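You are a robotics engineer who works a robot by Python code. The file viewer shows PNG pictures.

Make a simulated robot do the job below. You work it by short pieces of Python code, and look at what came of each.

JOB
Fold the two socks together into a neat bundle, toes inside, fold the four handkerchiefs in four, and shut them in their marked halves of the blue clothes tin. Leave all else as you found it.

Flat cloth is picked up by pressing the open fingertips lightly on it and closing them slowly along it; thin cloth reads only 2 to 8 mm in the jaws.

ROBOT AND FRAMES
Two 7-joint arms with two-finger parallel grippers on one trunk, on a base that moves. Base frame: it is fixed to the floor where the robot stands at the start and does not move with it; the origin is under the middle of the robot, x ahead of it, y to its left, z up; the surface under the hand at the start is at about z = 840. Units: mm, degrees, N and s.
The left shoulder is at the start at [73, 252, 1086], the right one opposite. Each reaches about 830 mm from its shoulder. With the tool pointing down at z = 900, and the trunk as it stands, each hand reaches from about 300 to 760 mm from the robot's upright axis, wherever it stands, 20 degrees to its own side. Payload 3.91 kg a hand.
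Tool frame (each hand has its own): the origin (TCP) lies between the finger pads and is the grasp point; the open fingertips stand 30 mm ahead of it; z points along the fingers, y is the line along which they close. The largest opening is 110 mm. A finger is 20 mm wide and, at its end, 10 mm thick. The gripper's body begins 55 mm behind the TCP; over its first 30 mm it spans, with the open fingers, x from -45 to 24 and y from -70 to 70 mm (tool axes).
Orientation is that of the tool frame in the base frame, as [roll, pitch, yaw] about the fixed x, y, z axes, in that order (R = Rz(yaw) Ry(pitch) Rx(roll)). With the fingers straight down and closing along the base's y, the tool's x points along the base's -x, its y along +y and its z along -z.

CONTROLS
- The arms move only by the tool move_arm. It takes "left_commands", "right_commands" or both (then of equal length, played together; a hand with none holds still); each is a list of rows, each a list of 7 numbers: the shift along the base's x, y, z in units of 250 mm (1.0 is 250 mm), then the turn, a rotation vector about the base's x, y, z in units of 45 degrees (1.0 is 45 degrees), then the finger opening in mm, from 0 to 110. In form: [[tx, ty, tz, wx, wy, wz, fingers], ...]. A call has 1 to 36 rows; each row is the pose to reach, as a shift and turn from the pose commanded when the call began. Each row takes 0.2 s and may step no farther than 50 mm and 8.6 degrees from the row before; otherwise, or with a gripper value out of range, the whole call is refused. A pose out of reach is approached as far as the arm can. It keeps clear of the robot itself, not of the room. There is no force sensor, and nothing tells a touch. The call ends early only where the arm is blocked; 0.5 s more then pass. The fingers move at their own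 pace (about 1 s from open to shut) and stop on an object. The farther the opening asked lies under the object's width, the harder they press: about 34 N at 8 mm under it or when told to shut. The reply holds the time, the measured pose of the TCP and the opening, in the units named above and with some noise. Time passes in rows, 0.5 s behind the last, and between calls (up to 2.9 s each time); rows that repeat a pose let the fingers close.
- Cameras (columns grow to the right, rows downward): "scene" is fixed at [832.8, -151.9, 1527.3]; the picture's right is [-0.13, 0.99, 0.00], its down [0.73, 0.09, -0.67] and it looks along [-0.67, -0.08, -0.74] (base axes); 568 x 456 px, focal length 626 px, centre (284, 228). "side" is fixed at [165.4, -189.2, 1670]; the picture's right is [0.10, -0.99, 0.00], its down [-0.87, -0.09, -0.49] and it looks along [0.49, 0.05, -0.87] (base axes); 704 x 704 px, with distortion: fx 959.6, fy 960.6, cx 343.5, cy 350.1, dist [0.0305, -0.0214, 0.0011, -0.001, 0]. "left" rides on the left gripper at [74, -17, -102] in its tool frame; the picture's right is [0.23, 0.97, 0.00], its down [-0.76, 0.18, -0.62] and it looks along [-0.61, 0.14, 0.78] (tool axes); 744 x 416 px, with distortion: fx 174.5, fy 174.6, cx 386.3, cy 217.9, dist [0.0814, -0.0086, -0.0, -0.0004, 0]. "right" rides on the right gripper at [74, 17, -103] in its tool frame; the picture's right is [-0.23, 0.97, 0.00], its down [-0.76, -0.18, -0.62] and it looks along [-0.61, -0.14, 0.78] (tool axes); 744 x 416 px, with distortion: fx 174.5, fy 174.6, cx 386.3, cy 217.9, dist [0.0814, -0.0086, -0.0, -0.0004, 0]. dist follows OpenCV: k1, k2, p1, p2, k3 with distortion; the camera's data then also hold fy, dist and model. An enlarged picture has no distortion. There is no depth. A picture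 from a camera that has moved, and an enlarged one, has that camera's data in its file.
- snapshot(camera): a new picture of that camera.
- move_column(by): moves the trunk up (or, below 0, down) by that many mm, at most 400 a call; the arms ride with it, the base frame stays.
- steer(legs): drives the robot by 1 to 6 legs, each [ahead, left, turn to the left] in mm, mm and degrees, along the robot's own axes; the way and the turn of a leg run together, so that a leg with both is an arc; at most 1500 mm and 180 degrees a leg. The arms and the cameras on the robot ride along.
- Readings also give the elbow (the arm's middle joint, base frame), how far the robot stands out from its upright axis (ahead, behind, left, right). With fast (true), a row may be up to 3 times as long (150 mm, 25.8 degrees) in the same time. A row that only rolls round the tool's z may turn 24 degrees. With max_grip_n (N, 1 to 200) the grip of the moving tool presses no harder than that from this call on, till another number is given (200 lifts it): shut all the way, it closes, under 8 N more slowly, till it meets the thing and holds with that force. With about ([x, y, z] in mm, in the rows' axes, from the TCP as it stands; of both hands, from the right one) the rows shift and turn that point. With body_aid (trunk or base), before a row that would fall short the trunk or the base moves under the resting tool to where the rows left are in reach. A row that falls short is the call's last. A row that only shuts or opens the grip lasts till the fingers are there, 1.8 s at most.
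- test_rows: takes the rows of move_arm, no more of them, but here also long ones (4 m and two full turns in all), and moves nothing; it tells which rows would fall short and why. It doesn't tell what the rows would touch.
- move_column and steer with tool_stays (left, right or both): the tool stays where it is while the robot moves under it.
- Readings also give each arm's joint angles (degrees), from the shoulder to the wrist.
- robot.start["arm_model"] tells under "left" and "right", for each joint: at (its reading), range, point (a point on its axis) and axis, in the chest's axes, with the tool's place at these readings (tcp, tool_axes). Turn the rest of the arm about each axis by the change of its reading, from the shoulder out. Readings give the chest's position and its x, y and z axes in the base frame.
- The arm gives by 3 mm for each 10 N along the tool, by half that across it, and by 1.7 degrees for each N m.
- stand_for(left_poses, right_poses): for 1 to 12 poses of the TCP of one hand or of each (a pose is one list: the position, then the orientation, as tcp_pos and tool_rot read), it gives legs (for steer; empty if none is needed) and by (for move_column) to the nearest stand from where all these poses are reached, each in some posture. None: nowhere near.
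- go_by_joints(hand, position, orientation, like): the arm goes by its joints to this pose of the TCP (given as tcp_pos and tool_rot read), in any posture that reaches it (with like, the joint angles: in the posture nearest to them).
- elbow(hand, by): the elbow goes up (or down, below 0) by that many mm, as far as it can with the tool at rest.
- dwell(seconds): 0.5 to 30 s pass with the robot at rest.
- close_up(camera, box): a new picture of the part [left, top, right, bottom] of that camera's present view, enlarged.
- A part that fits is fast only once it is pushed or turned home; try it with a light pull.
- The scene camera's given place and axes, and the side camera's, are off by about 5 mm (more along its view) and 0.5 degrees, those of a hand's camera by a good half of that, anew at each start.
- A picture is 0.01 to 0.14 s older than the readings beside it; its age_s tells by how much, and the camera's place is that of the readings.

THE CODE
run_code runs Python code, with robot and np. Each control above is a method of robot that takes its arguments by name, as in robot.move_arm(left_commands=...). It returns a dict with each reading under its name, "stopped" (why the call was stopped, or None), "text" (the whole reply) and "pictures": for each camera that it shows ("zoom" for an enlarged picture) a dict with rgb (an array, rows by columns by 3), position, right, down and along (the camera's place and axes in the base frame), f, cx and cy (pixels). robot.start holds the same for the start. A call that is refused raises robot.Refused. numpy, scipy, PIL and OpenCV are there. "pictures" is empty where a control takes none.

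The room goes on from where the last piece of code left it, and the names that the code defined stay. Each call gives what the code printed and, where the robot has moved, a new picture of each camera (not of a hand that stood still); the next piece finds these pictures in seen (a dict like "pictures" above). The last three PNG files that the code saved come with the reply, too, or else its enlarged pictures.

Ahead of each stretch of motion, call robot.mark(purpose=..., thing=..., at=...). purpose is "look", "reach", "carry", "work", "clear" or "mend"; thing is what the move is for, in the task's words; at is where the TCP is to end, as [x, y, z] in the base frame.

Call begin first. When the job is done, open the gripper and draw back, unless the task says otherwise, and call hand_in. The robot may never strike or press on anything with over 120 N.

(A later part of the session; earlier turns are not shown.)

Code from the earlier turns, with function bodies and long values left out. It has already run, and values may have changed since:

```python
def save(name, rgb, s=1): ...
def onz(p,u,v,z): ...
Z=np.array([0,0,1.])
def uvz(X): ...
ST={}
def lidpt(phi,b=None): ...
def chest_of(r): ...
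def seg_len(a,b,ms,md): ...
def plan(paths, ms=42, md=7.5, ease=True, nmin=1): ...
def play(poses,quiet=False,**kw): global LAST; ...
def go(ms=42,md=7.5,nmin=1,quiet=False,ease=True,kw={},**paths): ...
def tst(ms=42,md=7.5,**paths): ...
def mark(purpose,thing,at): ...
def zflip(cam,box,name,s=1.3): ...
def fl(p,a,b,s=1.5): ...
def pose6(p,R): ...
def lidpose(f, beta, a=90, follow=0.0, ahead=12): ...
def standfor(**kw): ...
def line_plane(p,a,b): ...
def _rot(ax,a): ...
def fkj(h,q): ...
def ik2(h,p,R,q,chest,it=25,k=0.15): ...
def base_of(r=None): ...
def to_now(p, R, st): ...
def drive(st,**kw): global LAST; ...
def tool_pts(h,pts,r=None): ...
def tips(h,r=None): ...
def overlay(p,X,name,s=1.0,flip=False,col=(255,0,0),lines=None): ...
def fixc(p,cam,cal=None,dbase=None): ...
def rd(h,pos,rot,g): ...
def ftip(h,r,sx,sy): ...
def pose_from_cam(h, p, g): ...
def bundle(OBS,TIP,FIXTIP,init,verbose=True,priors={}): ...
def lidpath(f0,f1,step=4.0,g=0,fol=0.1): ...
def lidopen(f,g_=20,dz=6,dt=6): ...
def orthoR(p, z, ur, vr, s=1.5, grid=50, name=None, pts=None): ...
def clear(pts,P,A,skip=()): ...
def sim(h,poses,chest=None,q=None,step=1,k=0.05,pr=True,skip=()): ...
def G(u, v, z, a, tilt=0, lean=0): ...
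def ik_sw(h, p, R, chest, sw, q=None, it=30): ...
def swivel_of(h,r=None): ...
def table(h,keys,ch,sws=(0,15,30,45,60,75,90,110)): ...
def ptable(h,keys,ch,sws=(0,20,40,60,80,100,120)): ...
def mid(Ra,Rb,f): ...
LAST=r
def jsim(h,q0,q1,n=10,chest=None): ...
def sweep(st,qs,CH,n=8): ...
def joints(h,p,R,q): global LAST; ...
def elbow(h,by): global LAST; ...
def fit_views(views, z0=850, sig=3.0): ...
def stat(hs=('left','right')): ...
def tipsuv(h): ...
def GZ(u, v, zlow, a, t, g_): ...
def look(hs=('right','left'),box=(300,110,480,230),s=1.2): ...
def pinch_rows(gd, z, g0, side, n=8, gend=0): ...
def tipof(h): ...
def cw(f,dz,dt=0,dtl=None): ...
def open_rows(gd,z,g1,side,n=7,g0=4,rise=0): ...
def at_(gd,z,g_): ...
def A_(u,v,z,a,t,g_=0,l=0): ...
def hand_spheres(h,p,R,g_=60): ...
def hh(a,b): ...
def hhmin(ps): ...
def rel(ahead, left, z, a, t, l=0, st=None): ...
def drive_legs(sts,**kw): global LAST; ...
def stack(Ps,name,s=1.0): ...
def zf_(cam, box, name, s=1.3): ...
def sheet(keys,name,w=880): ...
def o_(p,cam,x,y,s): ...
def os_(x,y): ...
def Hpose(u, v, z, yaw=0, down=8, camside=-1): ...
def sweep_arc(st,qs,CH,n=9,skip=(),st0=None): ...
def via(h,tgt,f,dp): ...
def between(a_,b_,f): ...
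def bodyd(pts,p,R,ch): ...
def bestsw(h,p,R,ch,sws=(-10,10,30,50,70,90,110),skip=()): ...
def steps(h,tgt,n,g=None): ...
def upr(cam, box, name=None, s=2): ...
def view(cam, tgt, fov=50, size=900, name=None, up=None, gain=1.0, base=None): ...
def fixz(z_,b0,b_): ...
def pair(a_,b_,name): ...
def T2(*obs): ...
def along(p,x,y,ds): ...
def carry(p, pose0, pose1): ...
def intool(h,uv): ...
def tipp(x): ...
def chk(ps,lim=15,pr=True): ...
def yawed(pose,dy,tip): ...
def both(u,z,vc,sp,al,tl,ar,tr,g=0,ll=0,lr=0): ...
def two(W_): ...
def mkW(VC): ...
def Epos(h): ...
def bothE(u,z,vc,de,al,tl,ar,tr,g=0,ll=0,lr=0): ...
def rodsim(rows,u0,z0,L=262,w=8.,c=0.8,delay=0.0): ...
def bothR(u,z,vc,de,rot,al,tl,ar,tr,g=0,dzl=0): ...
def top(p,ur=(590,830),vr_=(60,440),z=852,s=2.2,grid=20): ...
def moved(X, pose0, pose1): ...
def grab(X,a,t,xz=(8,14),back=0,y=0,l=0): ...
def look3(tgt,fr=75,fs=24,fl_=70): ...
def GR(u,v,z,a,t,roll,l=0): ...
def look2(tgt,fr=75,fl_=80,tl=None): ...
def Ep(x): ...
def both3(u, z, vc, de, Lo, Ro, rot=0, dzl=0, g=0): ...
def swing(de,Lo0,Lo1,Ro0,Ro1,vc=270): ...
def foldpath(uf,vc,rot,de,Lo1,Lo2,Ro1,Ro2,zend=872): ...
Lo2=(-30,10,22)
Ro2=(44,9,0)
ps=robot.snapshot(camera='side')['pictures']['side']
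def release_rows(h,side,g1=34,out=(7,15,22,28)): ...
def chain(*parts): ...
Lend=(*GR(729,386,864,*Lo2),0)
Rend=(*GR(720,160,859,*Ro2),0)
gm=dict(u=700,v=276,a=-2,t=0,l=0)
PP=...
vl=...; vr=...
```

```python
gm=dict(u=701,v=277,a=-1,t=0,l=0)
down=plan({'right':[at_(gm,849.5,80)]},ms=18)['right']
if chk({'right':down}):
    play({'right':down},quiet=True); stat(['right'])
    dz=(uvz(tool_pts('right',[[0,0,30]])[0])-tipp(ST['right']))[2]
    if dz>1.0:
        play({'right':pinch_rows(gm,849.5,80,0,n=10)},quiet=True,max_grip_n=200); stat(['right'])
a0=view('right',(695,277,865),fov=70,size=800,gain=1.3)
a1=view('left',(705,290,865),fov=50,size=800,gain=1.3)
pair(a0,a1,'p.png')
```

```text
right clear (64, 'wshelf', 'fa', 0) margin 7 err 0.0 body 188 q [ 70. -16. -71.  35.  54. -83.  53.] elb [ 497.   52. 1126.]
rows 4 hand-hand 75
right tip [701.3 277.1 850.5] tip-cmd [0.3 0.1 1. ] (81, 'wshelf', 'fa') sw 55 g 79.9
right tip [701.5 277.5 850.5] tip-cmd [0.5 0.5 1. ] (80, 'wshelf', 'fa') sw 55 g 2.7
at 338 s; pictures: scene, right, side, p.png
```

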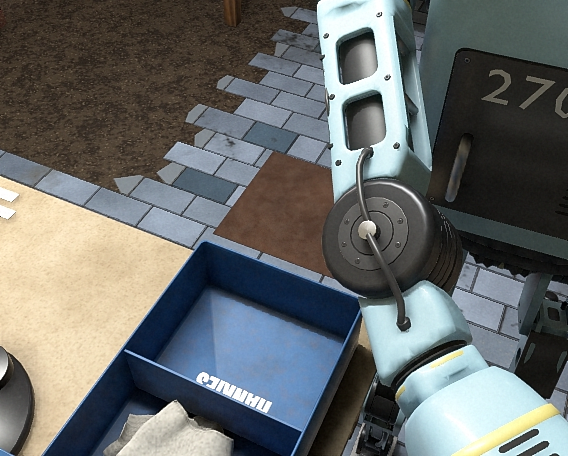

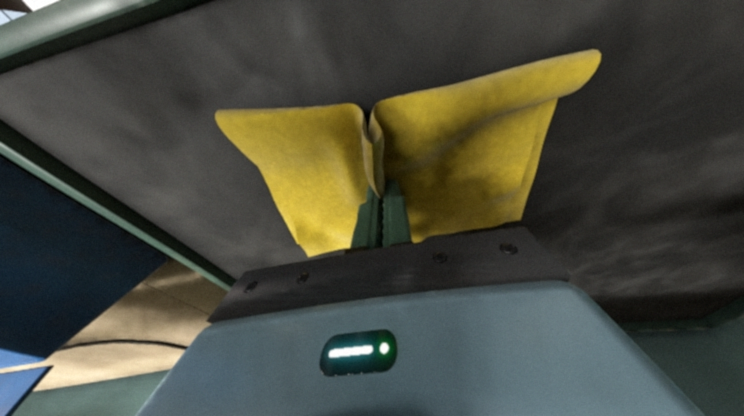

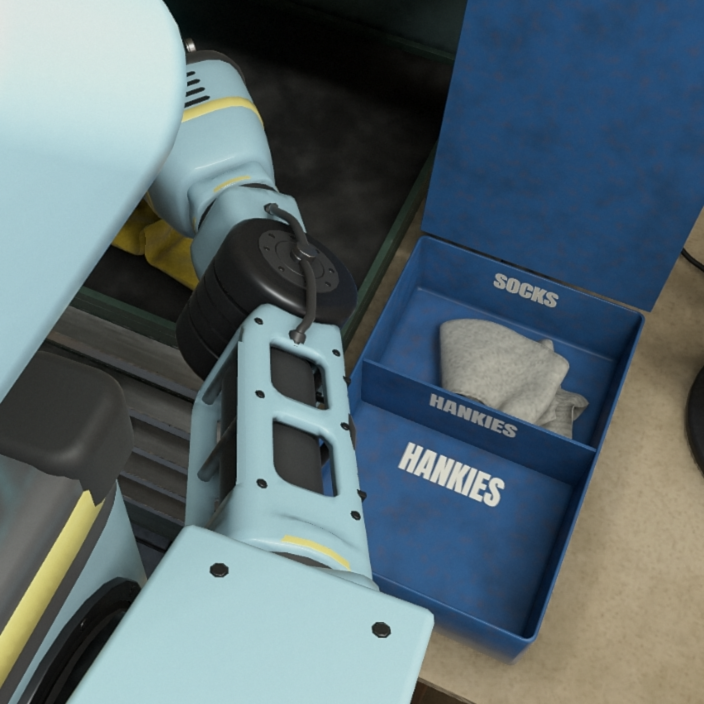

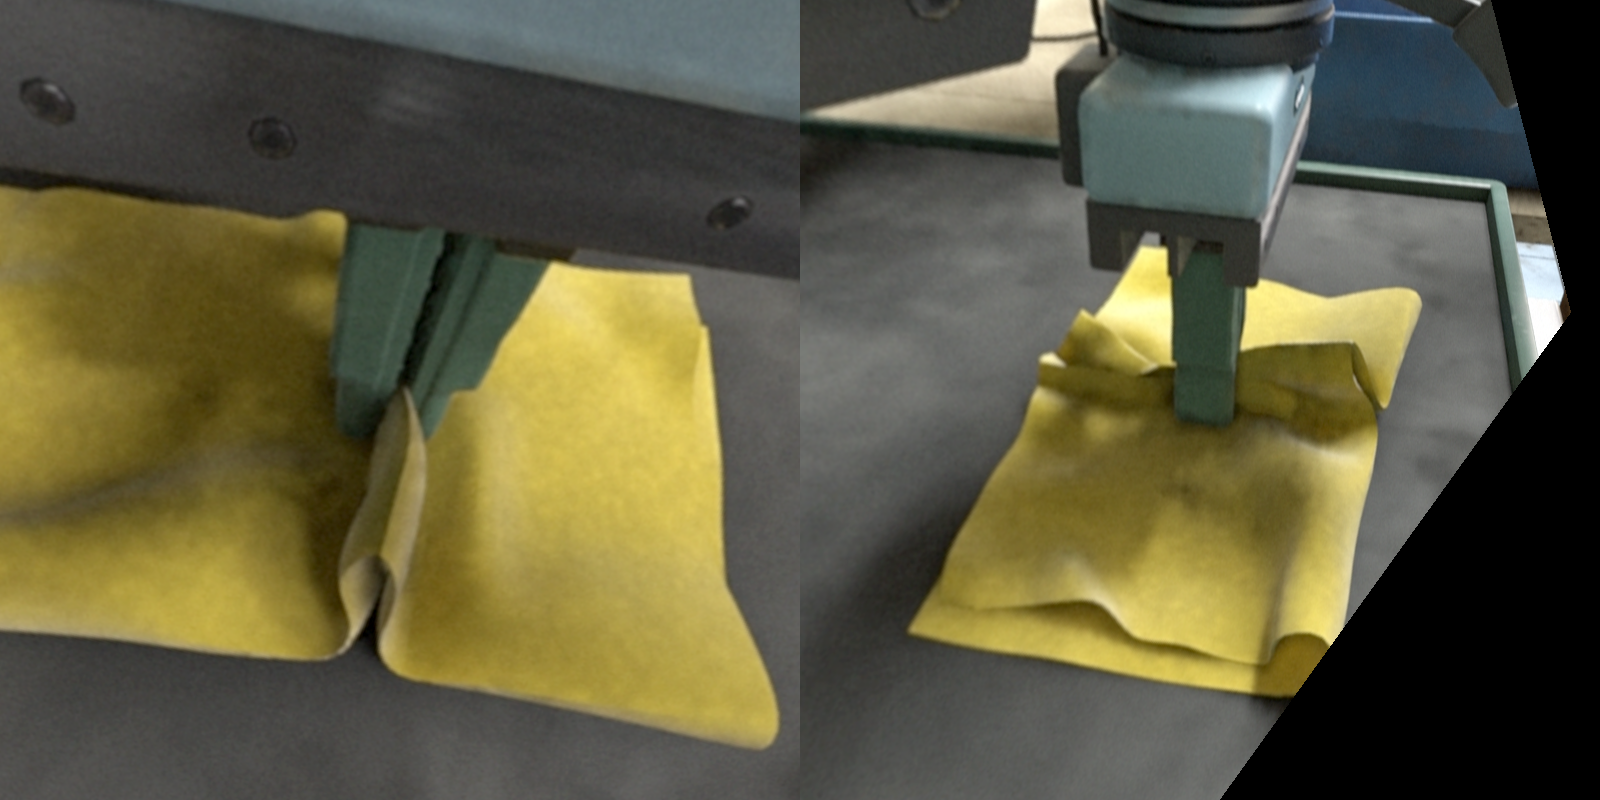

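```python
vl=view('left',(710,290,852),fov=70,size=1000); vr=view('right',(700,276,852),fov=125,size=1400)
save('t.png',np.vstack([top(vl,(590,820),(90,450),z=855),top(vr,(590,820),(90,450),z=852)]))
a0=view('right',(660,275,865),fov=30,size=800,gain=1.4)
a1=view('left',(725,278,865),fov=22,size=800,gain=1.4)
pair(a0,a1,'p.png')
```

```text
at 338 s; pictures: t.png, p.png
```

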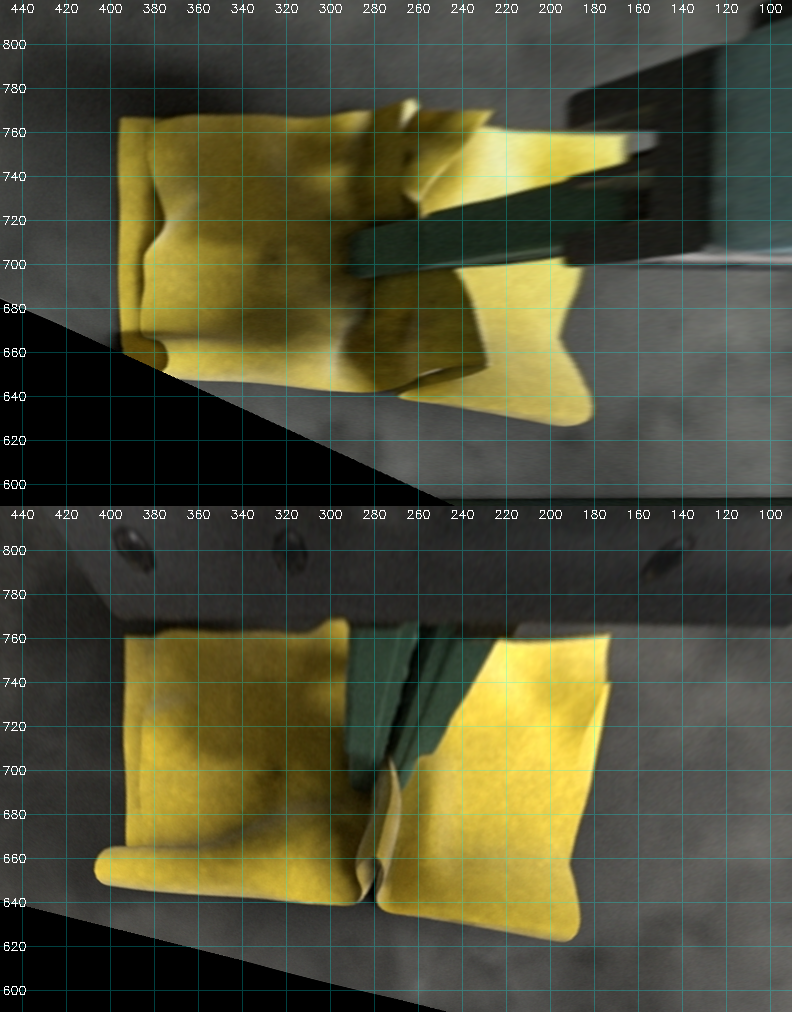

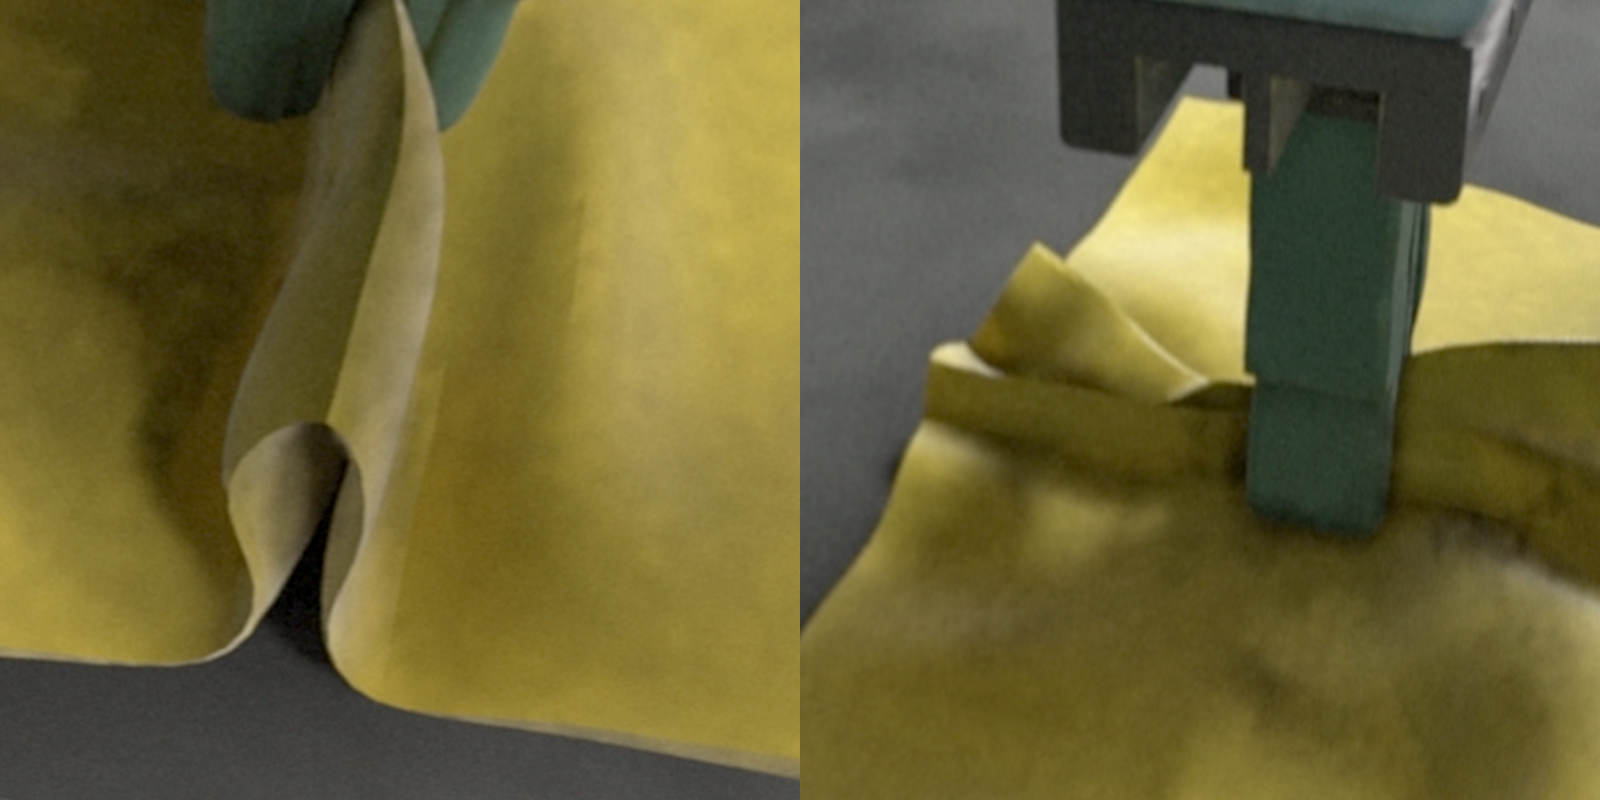

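```python
up=[at_(dict(gm,u=701-(z_-850)*0.1),z_,0) for z_ in (854,862,874,890,908,920)]
mark('work','yellow handkerchief',at_(gm,1000,0)[0])
if chk({'right':up}):
    play({'right':up},quiet=True); stat(['right'])
a0=view('right',(690,277,885),fov=90,size=800,gain=1.3)
a1=view('left',(705,290,885),fov=50,size=800,gain=1.3)
pair(a0,a1,'p.png')
```

```text
right clear (58, 'wshelf', 'fa', 5) margin 8 err 0.0 body 188 q [ 73. -11. -68.  50.  55. -93.  60.] elb [ 515.   26. 1139.]
rows 6 hand-hand 71
right tip [695.  276.9 920.8] tip-cmd [ 1.  -0.1  0.8] (56, 'wshelf', 'fa') sw 57 g 2.7
at 339 s; pictures: scene, right, side, p.png
```

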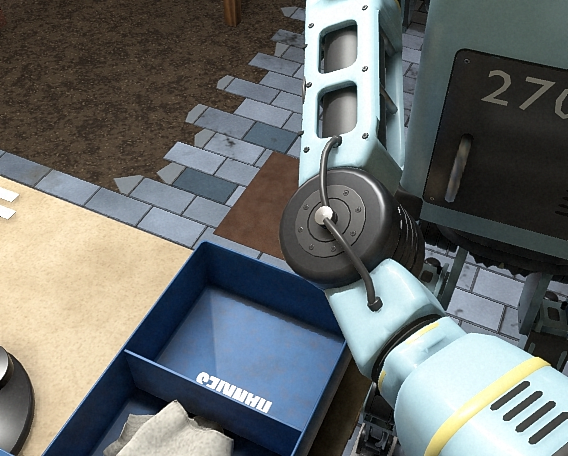

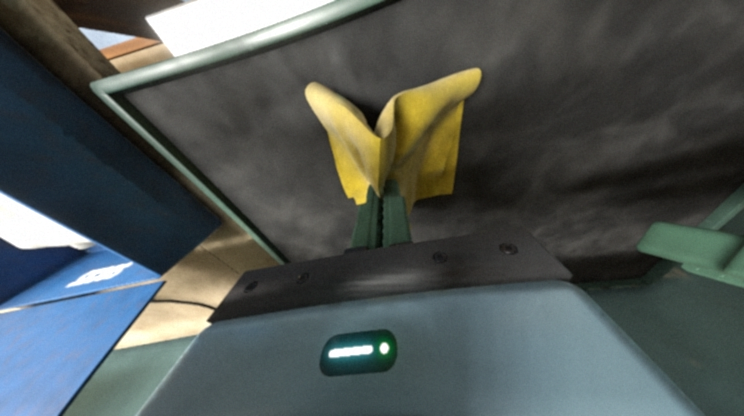

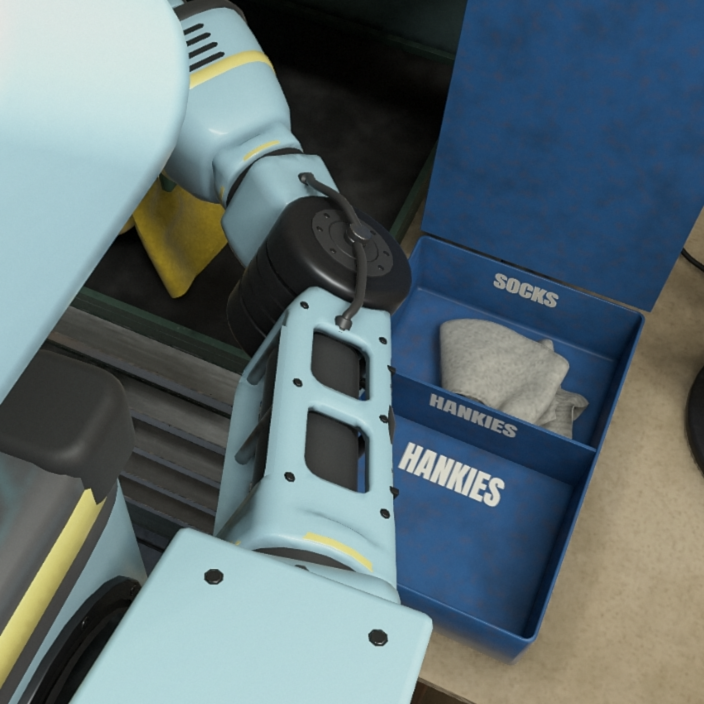

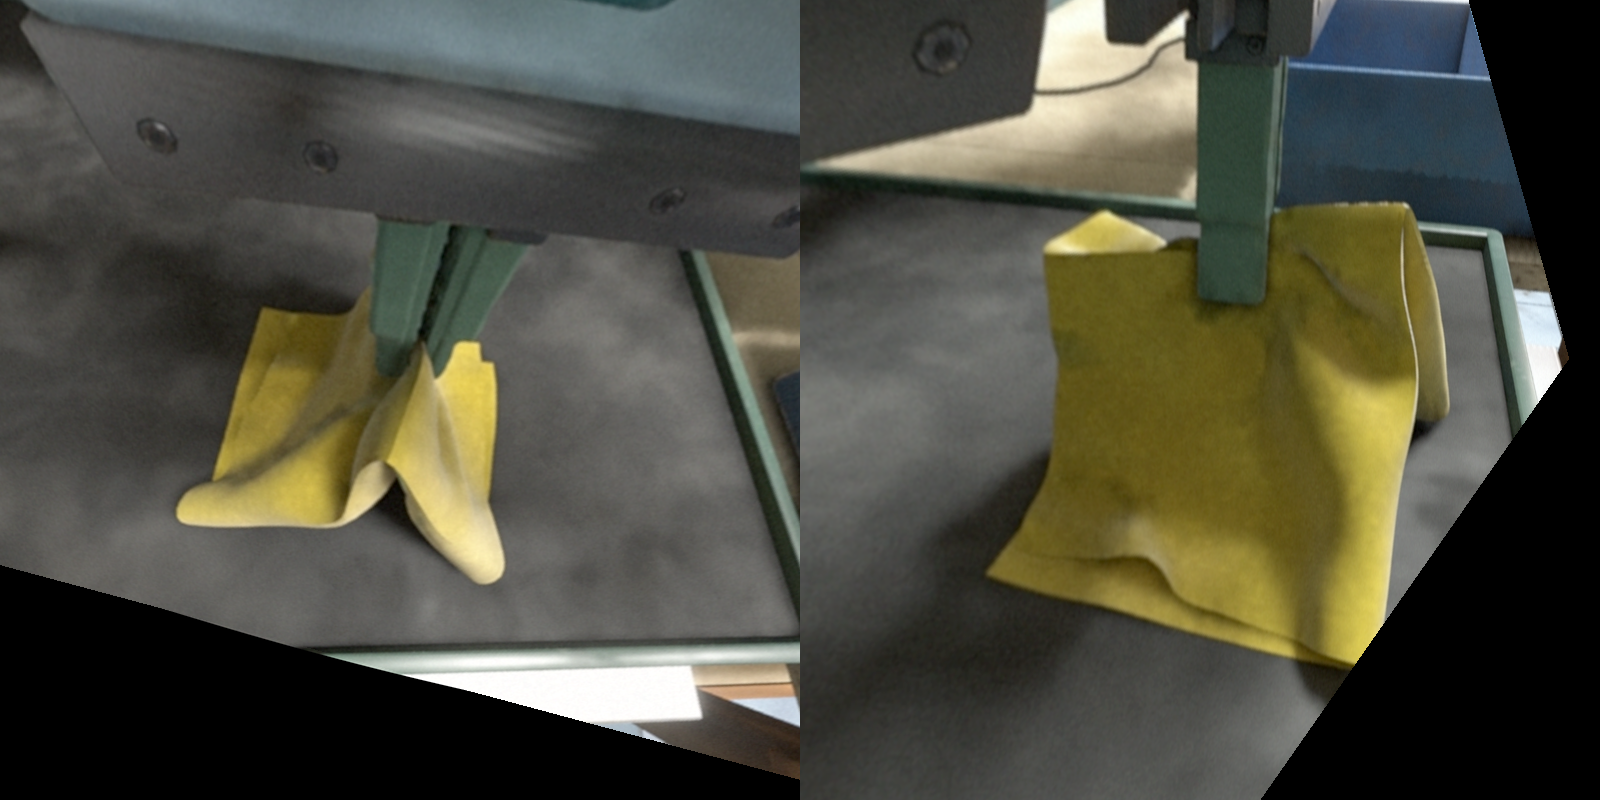

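```python
TT=-3
P=plan({'right':[(*G(685,270,960,-1,2),0),(*G(660,245,992,0,3),0),(*G(595,185,1000,0,2),0),(*G(515,100,998,0,TT),0)]},ms=22)
rest=[(*G(508,40,992,0,TT),0),(*G(508,-40,975,0,TT),0),(*G(508,-105,925,0,TT),0),(*G(508,-140,860,0,TT),0)]
PP=chain(lambda:P,lambda:plan({'right':rest},ms=22))
if chk(PP):
    mark('carry','yellow handkerchief',G(508,-140,860,0,TT)[0])
    play(P,quiet=True); stat(['right'])
```

```text
right clear (41, 'tin', 'hand', 29) margin 9 err 0.0 body 130 q [ 59.  71. -82. 125.  66. -75.  60.] elb [ 355. -382. 1178.]
rows 30 hand-hand 73
right tip [515.9 100.6 998.4] tip-cmd [0.9 0.6 0.4] (70, 'fan', 'ua') sw 76 g 2.7
at 343 s; pictures: scene, right, side
```

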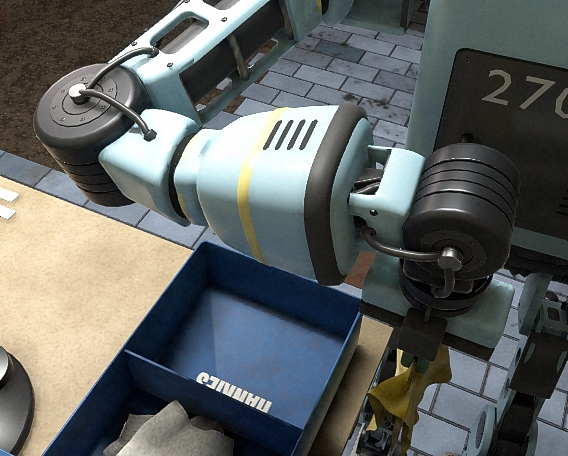

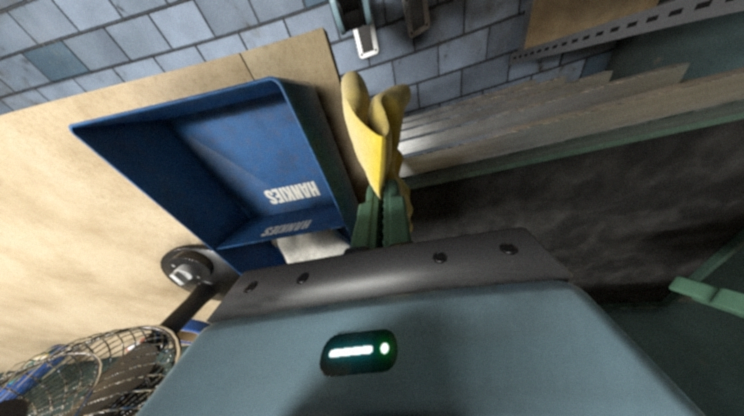

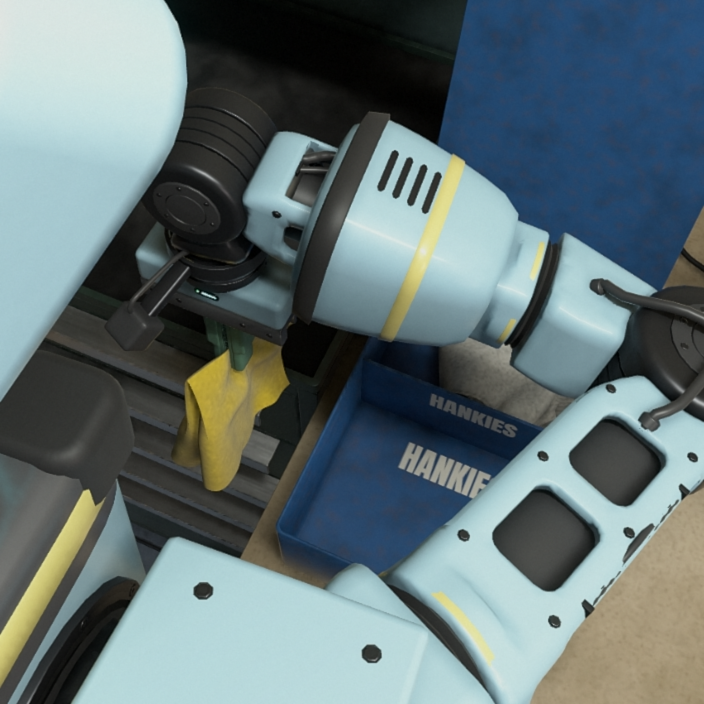

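```python
a0=view('side',(515,100,950),fov=16,size=800,gain=1.3)
a1=view('scene',(515,100,950),fov=16,size=800,gain=1.1)
pair(a0,a1,'p.png')
a2=view('right',(510,60,920),fov=90,size=900,gain=1.2,name='p2.png')
```

```text
at 344 s; pictures: p.png, p2.png
```

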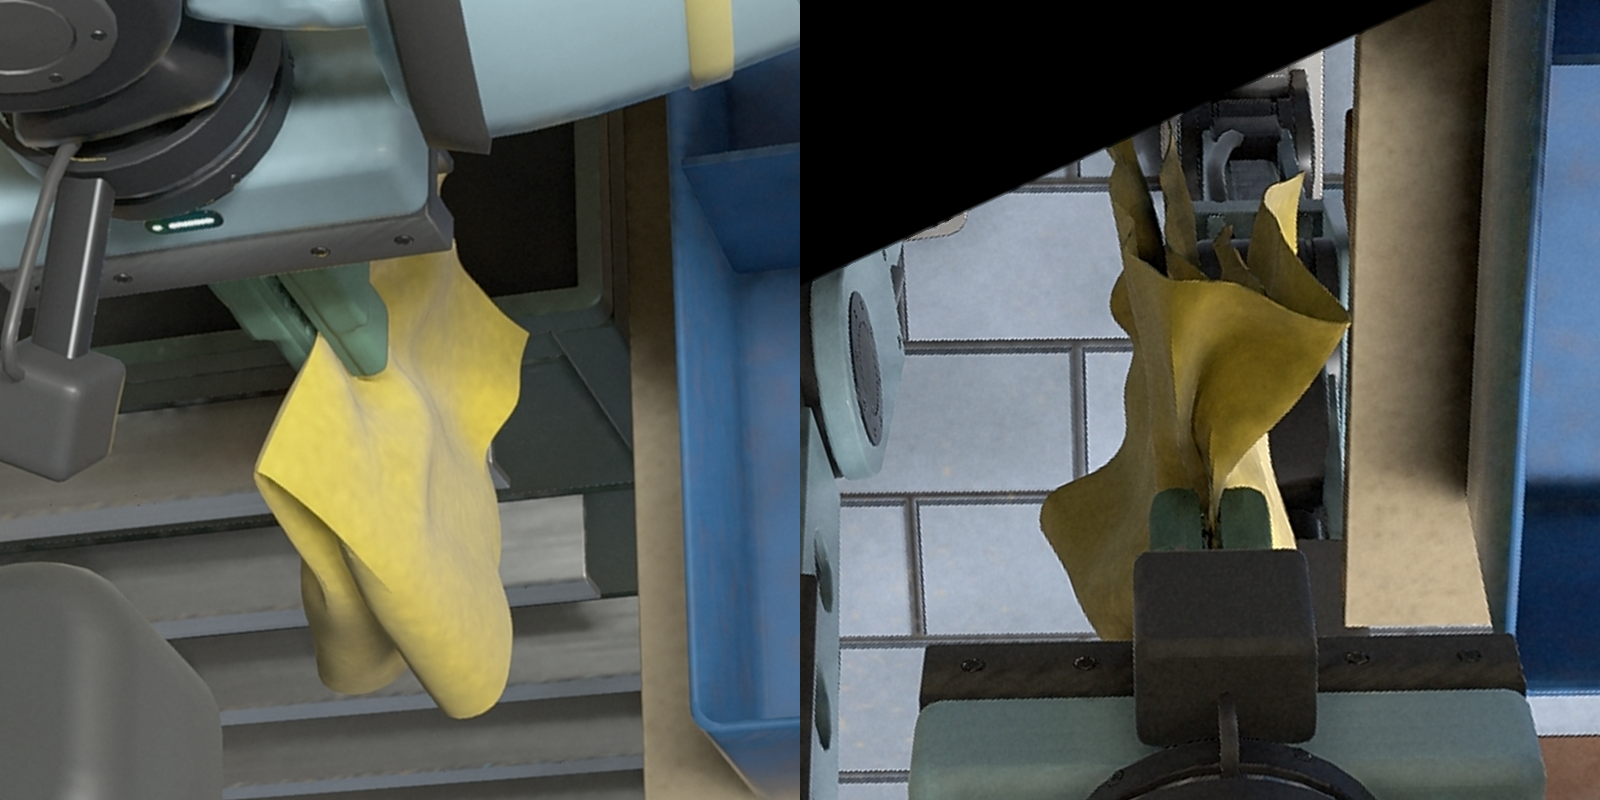

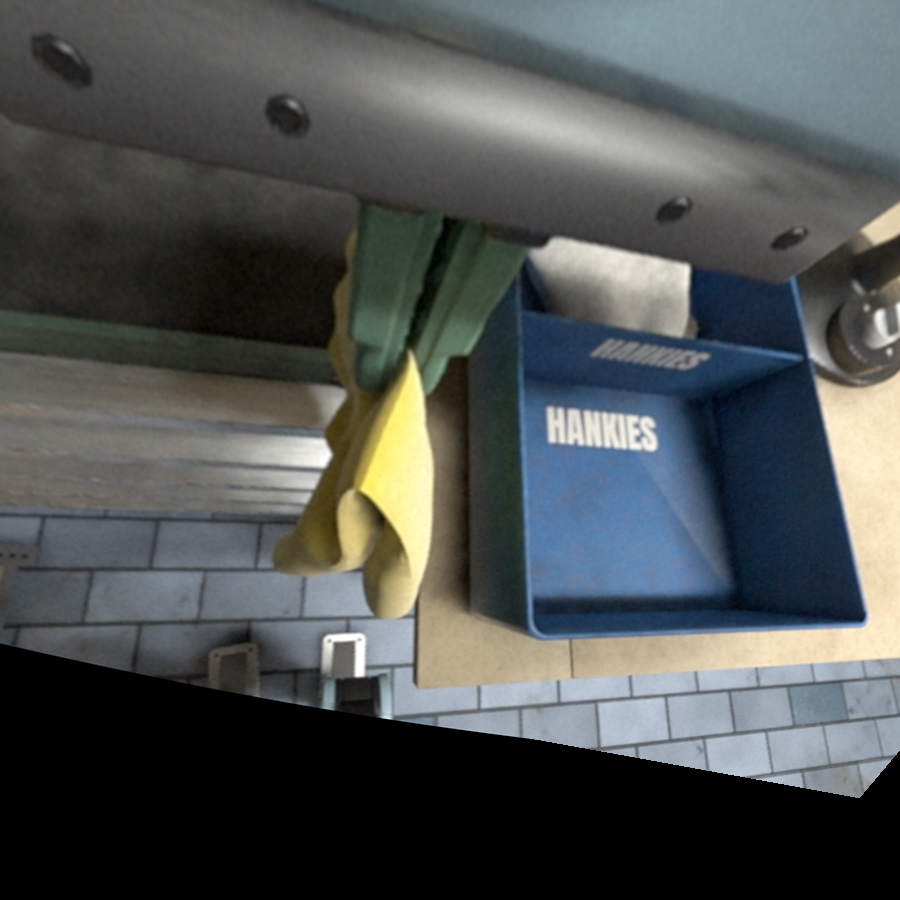

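```python
for n,(x,y) in dict(nl=(533,637),nr=(865,623),dl=(522,312),dr=(808,358)).items(): print(n,uvz(onz(a2,x,y,927)))
for n,(x,y) in dict(fnl=(533,600),fnr=(737,603),fdl=(525,380),fdr=(715,398)).items(): print(n,uvz(onz(a2,x,y,843)))
print('apex',T2((a0,257,474),(a2,355,489)),'low R',T2((a0,455,717),(a2,392,617)),'low L',T2((a0,345,692),(a2,285,570)),'far',T2((a0,528,333),(a1,550,322)))
```

```text
nl [419.9  21.3 927. ]
nr [ 420.2 -193.8  927. ]
dl [592.6  19.  927. ]
dr [ 593.1 -197.1  927. ]
fnl [431.2 -19.8 843. ]
fnr [ 426.5 -190.8  843. ]
fdl [591.5 -21.7 843. ]
fdr [ 596.2 -202.6  843. ]
apex (array([ 467.5,  113.5, 1027.5]), [0.6, 0.6]) low R (array([428.7,  89.5, 927.3]), [2.2, 2.2]) low L (array([449.9, 137.2, 885.2]), [0.6, 0.6]) far (array([532.6,  64.2, 945. ]), [1.0, 1.0])
at 344 s; pictures: none, as the robot has not moved
```

```python
def tinpath(ze=856,ve=-132,u=507): return [(*G(u,40,990,0,TT),0),(*G(u,-20,965,0,TT),0),(*G(u,-60,ze+50,0,TT),0),(*G(u,-95,ze+16,0,TT),0),(*G(u,ve,ze,0,TT),0)]
P=plan({'right':tinpath()},ms=20)
if chk(P,lim=10):
    play(P,quiet=True); stat(['right'])
a2=view('right',(507,-80,850),fov=95,size=900,gain=1.2); a1=view('scene',(507,-85,860),fov=22,size=900,gain=1.1); pair(a2,a1,'p.png')
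```

```text
right clear (37, 'tin', 'hand', 15) margin 11 err 0.0 body 130 q [ 63.  70. -88. 125.  65. -74.  62.] elb [ 364. -378. 1180.]
rows 16 hand-hand 309
right tip [ 507.8 -131.5  856.7] tip-cmd [0.8 0.5 0.7] (38, 'tin', 'hand') sw 95 g 2.7
at 347 s; pictures: scene, right, side, p.png
```

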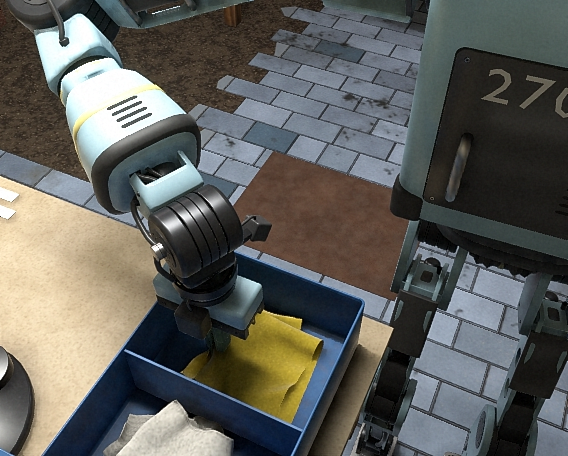

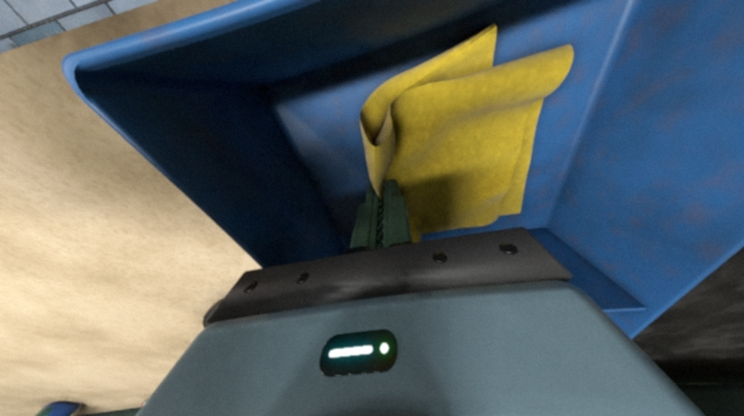

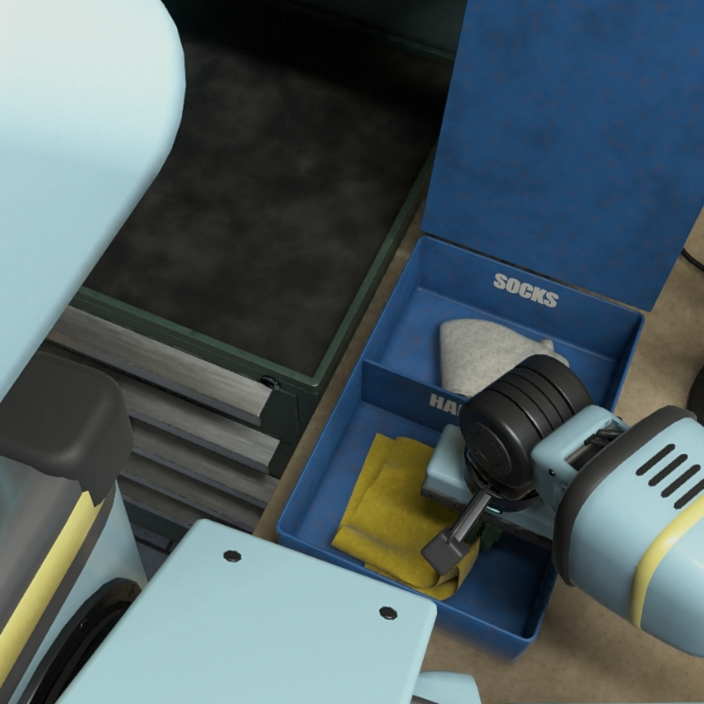

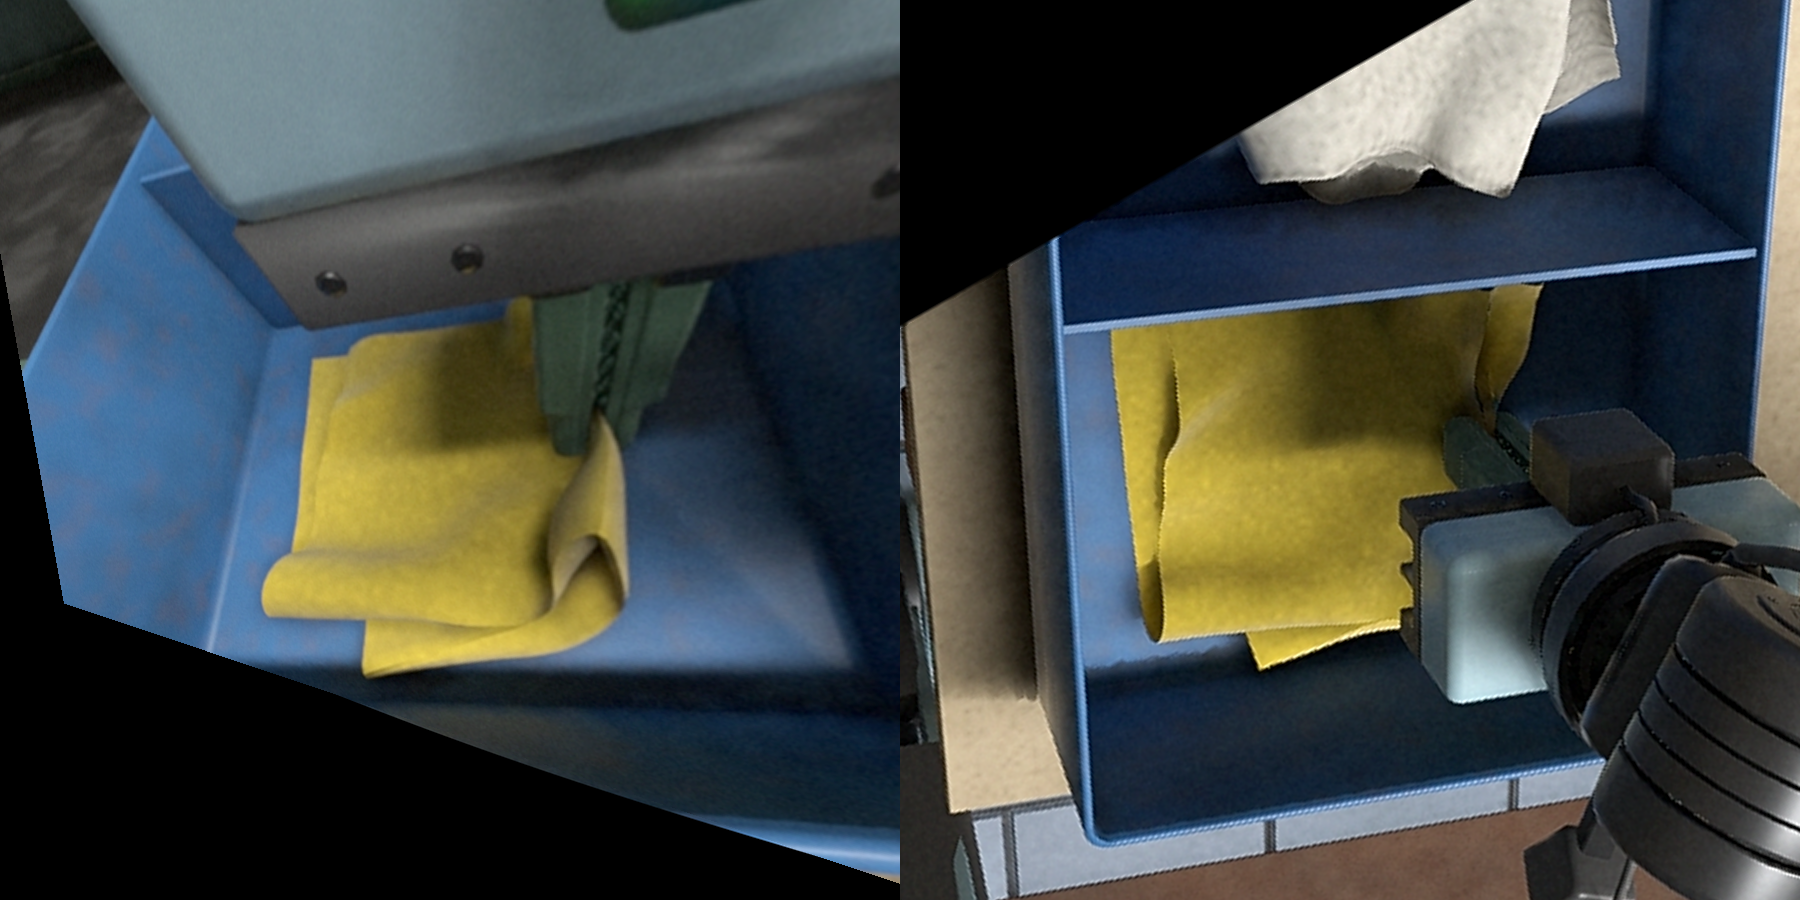

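```python
def tinrelease(u=507,ve=-132,ze=856):
    return [(*G(u,ve-5,ze,0,TT),14.),(*G(u,ve-10,ze,0,TT),24.),(*G(u,ve-16,ze+5,0,TT),24.),(*G(u,ve-20,ze+16,0,TT),24.),(*G(u,ve-20,ze+36,0,TT),24.),(*G(u,ve-8,ze+66,0,TT),26.),(*G(u+4,ve+20,ze+92,0,TT),28.),(*G(u+8,ve+42,ze+104,0,TT),30.)]
rows=tinrelease()
if chk({'right':rows},lim=10):
    mark('clear','yellow handkerchief',rows[-1][0])
    play({'right':rows},quiet=True); stat(['right'])
a2=view('right',(507,-85,850),fov=70,size=900,gain=1.2); a1=view('scene',(507,-85,860),fov=22,size=900,gain=1.1); pair(a2,a1,'p.png')
save('t.png',top(a2,(410,600),(-200,30),z=850,s=4))
```

```text
right clear (37, 'tin', 'hand', 0) margin 12 err 0.0 body 171 q [ 71.  66. -78. 132.  78. -89.  69.] elb [ 392. -367. 1196.]
rows 8 hand-hand 469
right tip [515.8 -89.3 960.3] tip-cmd [0.8 0.7 0.3] (112, 'fan', 'fa') sw 87 g 29.8
at 349 s; pictures: scene, right, side, p.png, t.png
```

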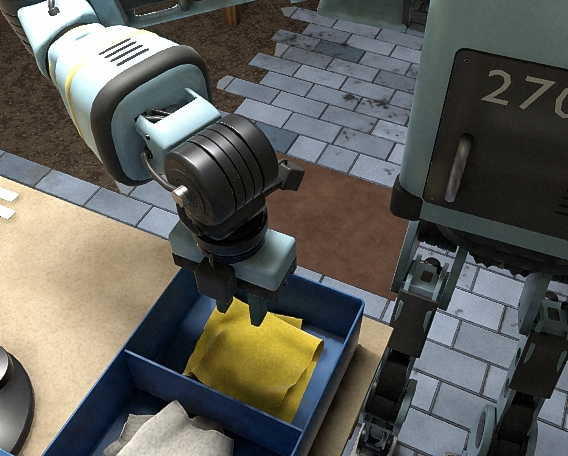

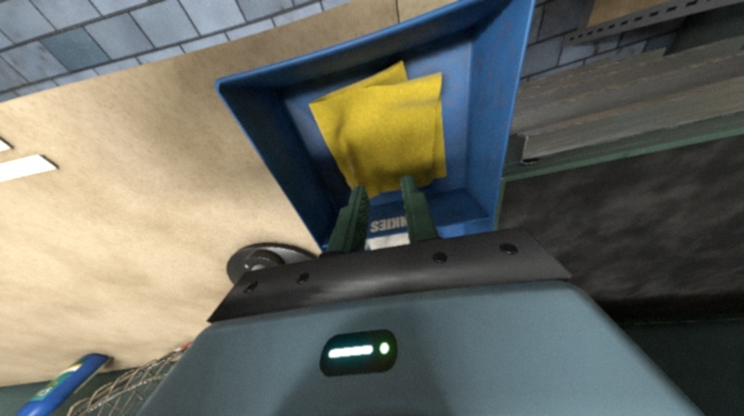

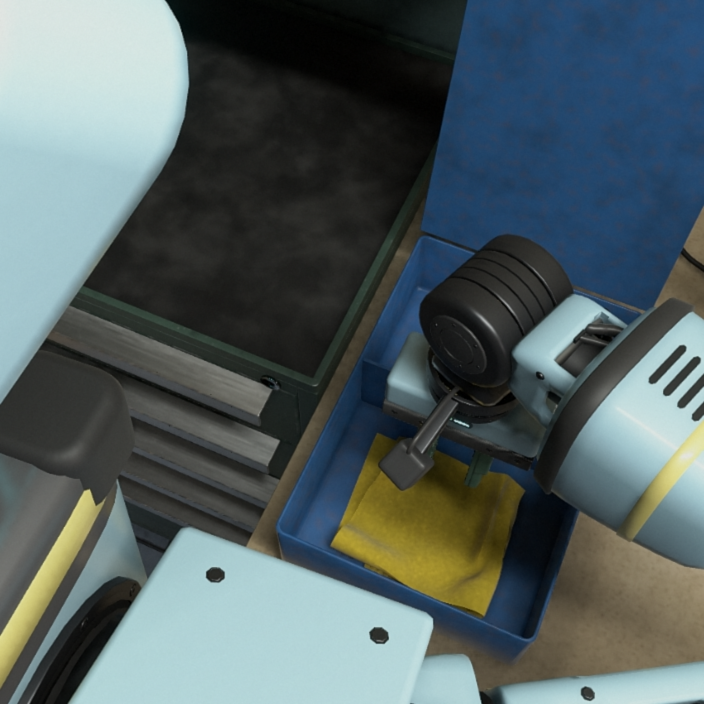

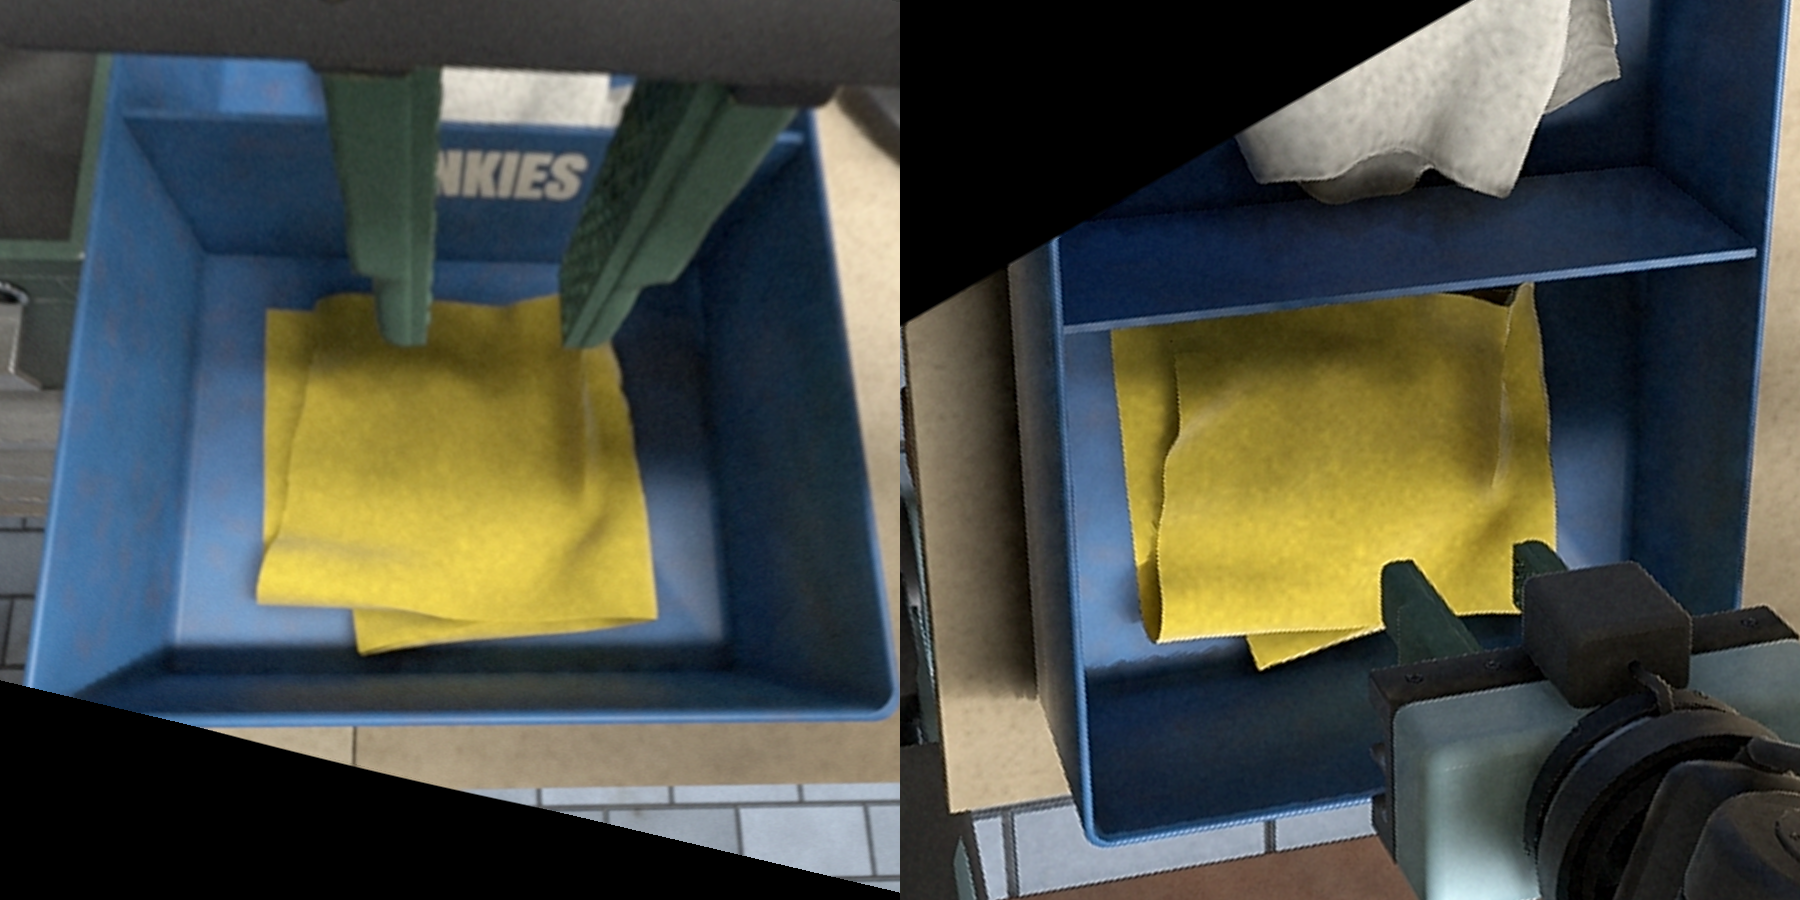

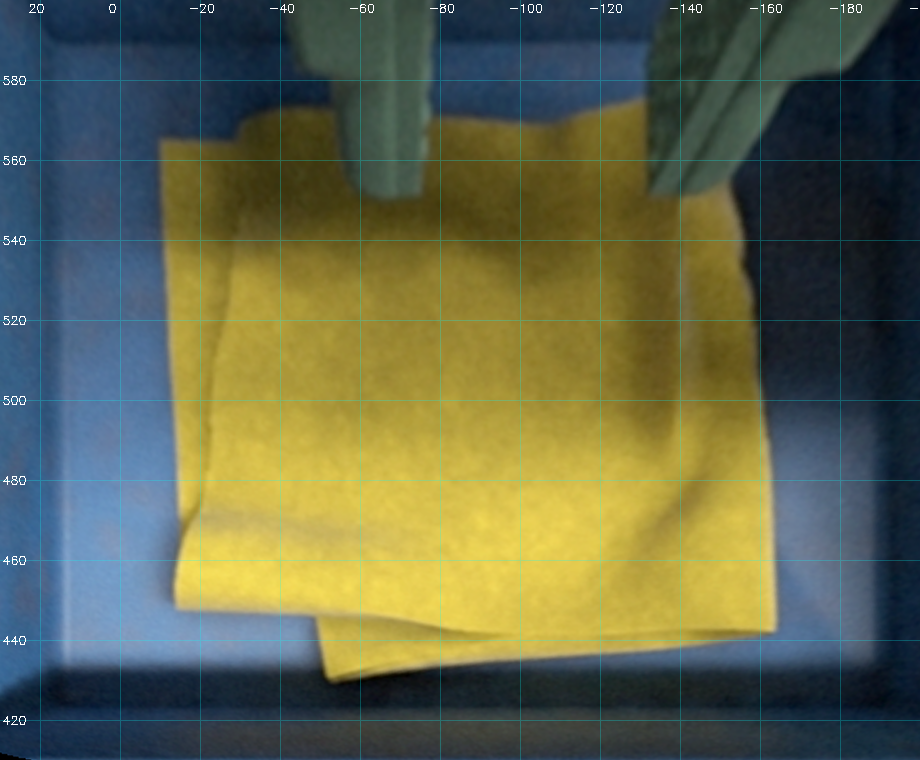

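```python
ch=chest_of(LAST)
for (u,v,z) in [(929,546,1212),(830,500,1265)]:
  for t in (45,60,75):
    for ro in (0,-80,80):
      s=f'{u,v,z} t{t} ro{ro} '
      for a in (-15,10,30,50):
        b=bestsw('left',*GR(u,v,z,a,t,ro),ch,sws=(-30,-10,10,30)); s+=f'| a{a}: {b[0]:.0f} sw{b[1]} {b[2]} '
      print(s)
```

```text
(929, 546, 1212) t45 ro0 | a-15: 39 sw-30 wshh | a10: 40 sw-30 wshh | a30: 35 sw-30 wshh | a50: -110 sw-10 ext 
(929, 546, 1212) t45 ro-80 | a-15: 40 sw-30 wshh | a10: 40 sw-30 wshh | a30: 40 sw-30 wshh | a50: -110 sw-10 ext 
(929, 546, 1212) t45 ro80 | a-15: 40 sw-30 wshh | a10: 40 sw-30 wshh | a30: 40 sw-30 wshh | a50: -110 sw-10 ext 
(929, 546, 1212) t60 ro0 | a-15: 9 sw-30 wshh | a10: 11 sw-30 wshh | a30: -2 sw-30 wshh | a50: -6 sw-30 wshh 
(929, 546, 1212) t60 ro-80 | a-15: 9 sw-30 wshh | a10: 9 sw-30 wshh | a30: 9 sw-30 wshh | a50: 9 sw-30 wshh 
(929, 546, 1212) t60 ro80 | a-15: 9 sw-30 wshh | a10: 9 sw-30 wshh | a30: 9 sw-30 wshh | a50: 9 sw-30 wshh 
(929, 546, 1212) t75 ro0 | a-15: -4 sw-30 wshh | a10: -1 sw-30 wshh | a30: -19 sw-30 wshh | a50: -28 sw-30 wshh 
(929, 546, 1212) t75 ro-80 | a-15: -23 sw-30 wshh | a10: -23 sw-30 wshh | a30: -23 sw-30 wshh | a50: -23 sw-30 wshh 
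(929, 546, 1212) t75 ro80 | a-15: -23 sw-30 wshh | a10: -23 sw-30 wshh | a30: -23 sw-30 wshh | a50: -23 sw-30 wshh 
(830, 500, 1265) t45 ro0 | a-15: 35 sw10 j6 | a10: 38 sw30 j6 | a30: 35 sw-10 j6 | a50: 30 sw-10 j2 
(830, 500, 1265) t45 ro-80 | a-15: 35 sw10 j6 | a10: 38 sw30 j6 | a30: 35 sw-10 j6 | a50: 30 sw-10 j2 
(830, 500, 1265) t45 ro80 | a-15: 35 sw10 j6 | a10: 38 sw30 j6 | a30: 35 sw-10 j6 | a50: 30 sw-10 j2 
(830, 500, 1265) t60 ro0 | a-15: 53 sw-10 j6 | a10: 62 sw10 j6 | a30: 53 sw10 j6 | a50: 43 sw10 j6 
(830, 500, 1265) t60 ro-80 | a-15: 53 sw-10 j6 | a10: 62 sw10 j6 | a30: 53 sw10 j6 | a50: 43 sw10 j6 
(830, 500, 1265) t60 ro80 | a-15: 53 sw-10 j6 | a10: 62 sw10 j6 | a30: 53 sw10 j6 | a50: 43 sw10 j6 
(830, 500, 1265) t75 ro0 | a-15: 76 sw-10 rpof | a10: 96 sw10 j2 | a30: 74 sw10 j2 | a50: 54 sw10 wshh 
(830, 500, 1265) t75 ro-80 | a-15: 76 sw-10 rpof | a10: 86 sw10 wshh | a30: 74 sw10 j2 | a50: 55 sw10 j2 
(830, 500, 1265) t75 ro80 | a-15: 76 sw-10 rpof | a10: 83 sw10 wshh | a30: 69 sw10 wshh | a50: 48 sw10 wshh
at 349 s; pictures: none, as the robot has not moved
```

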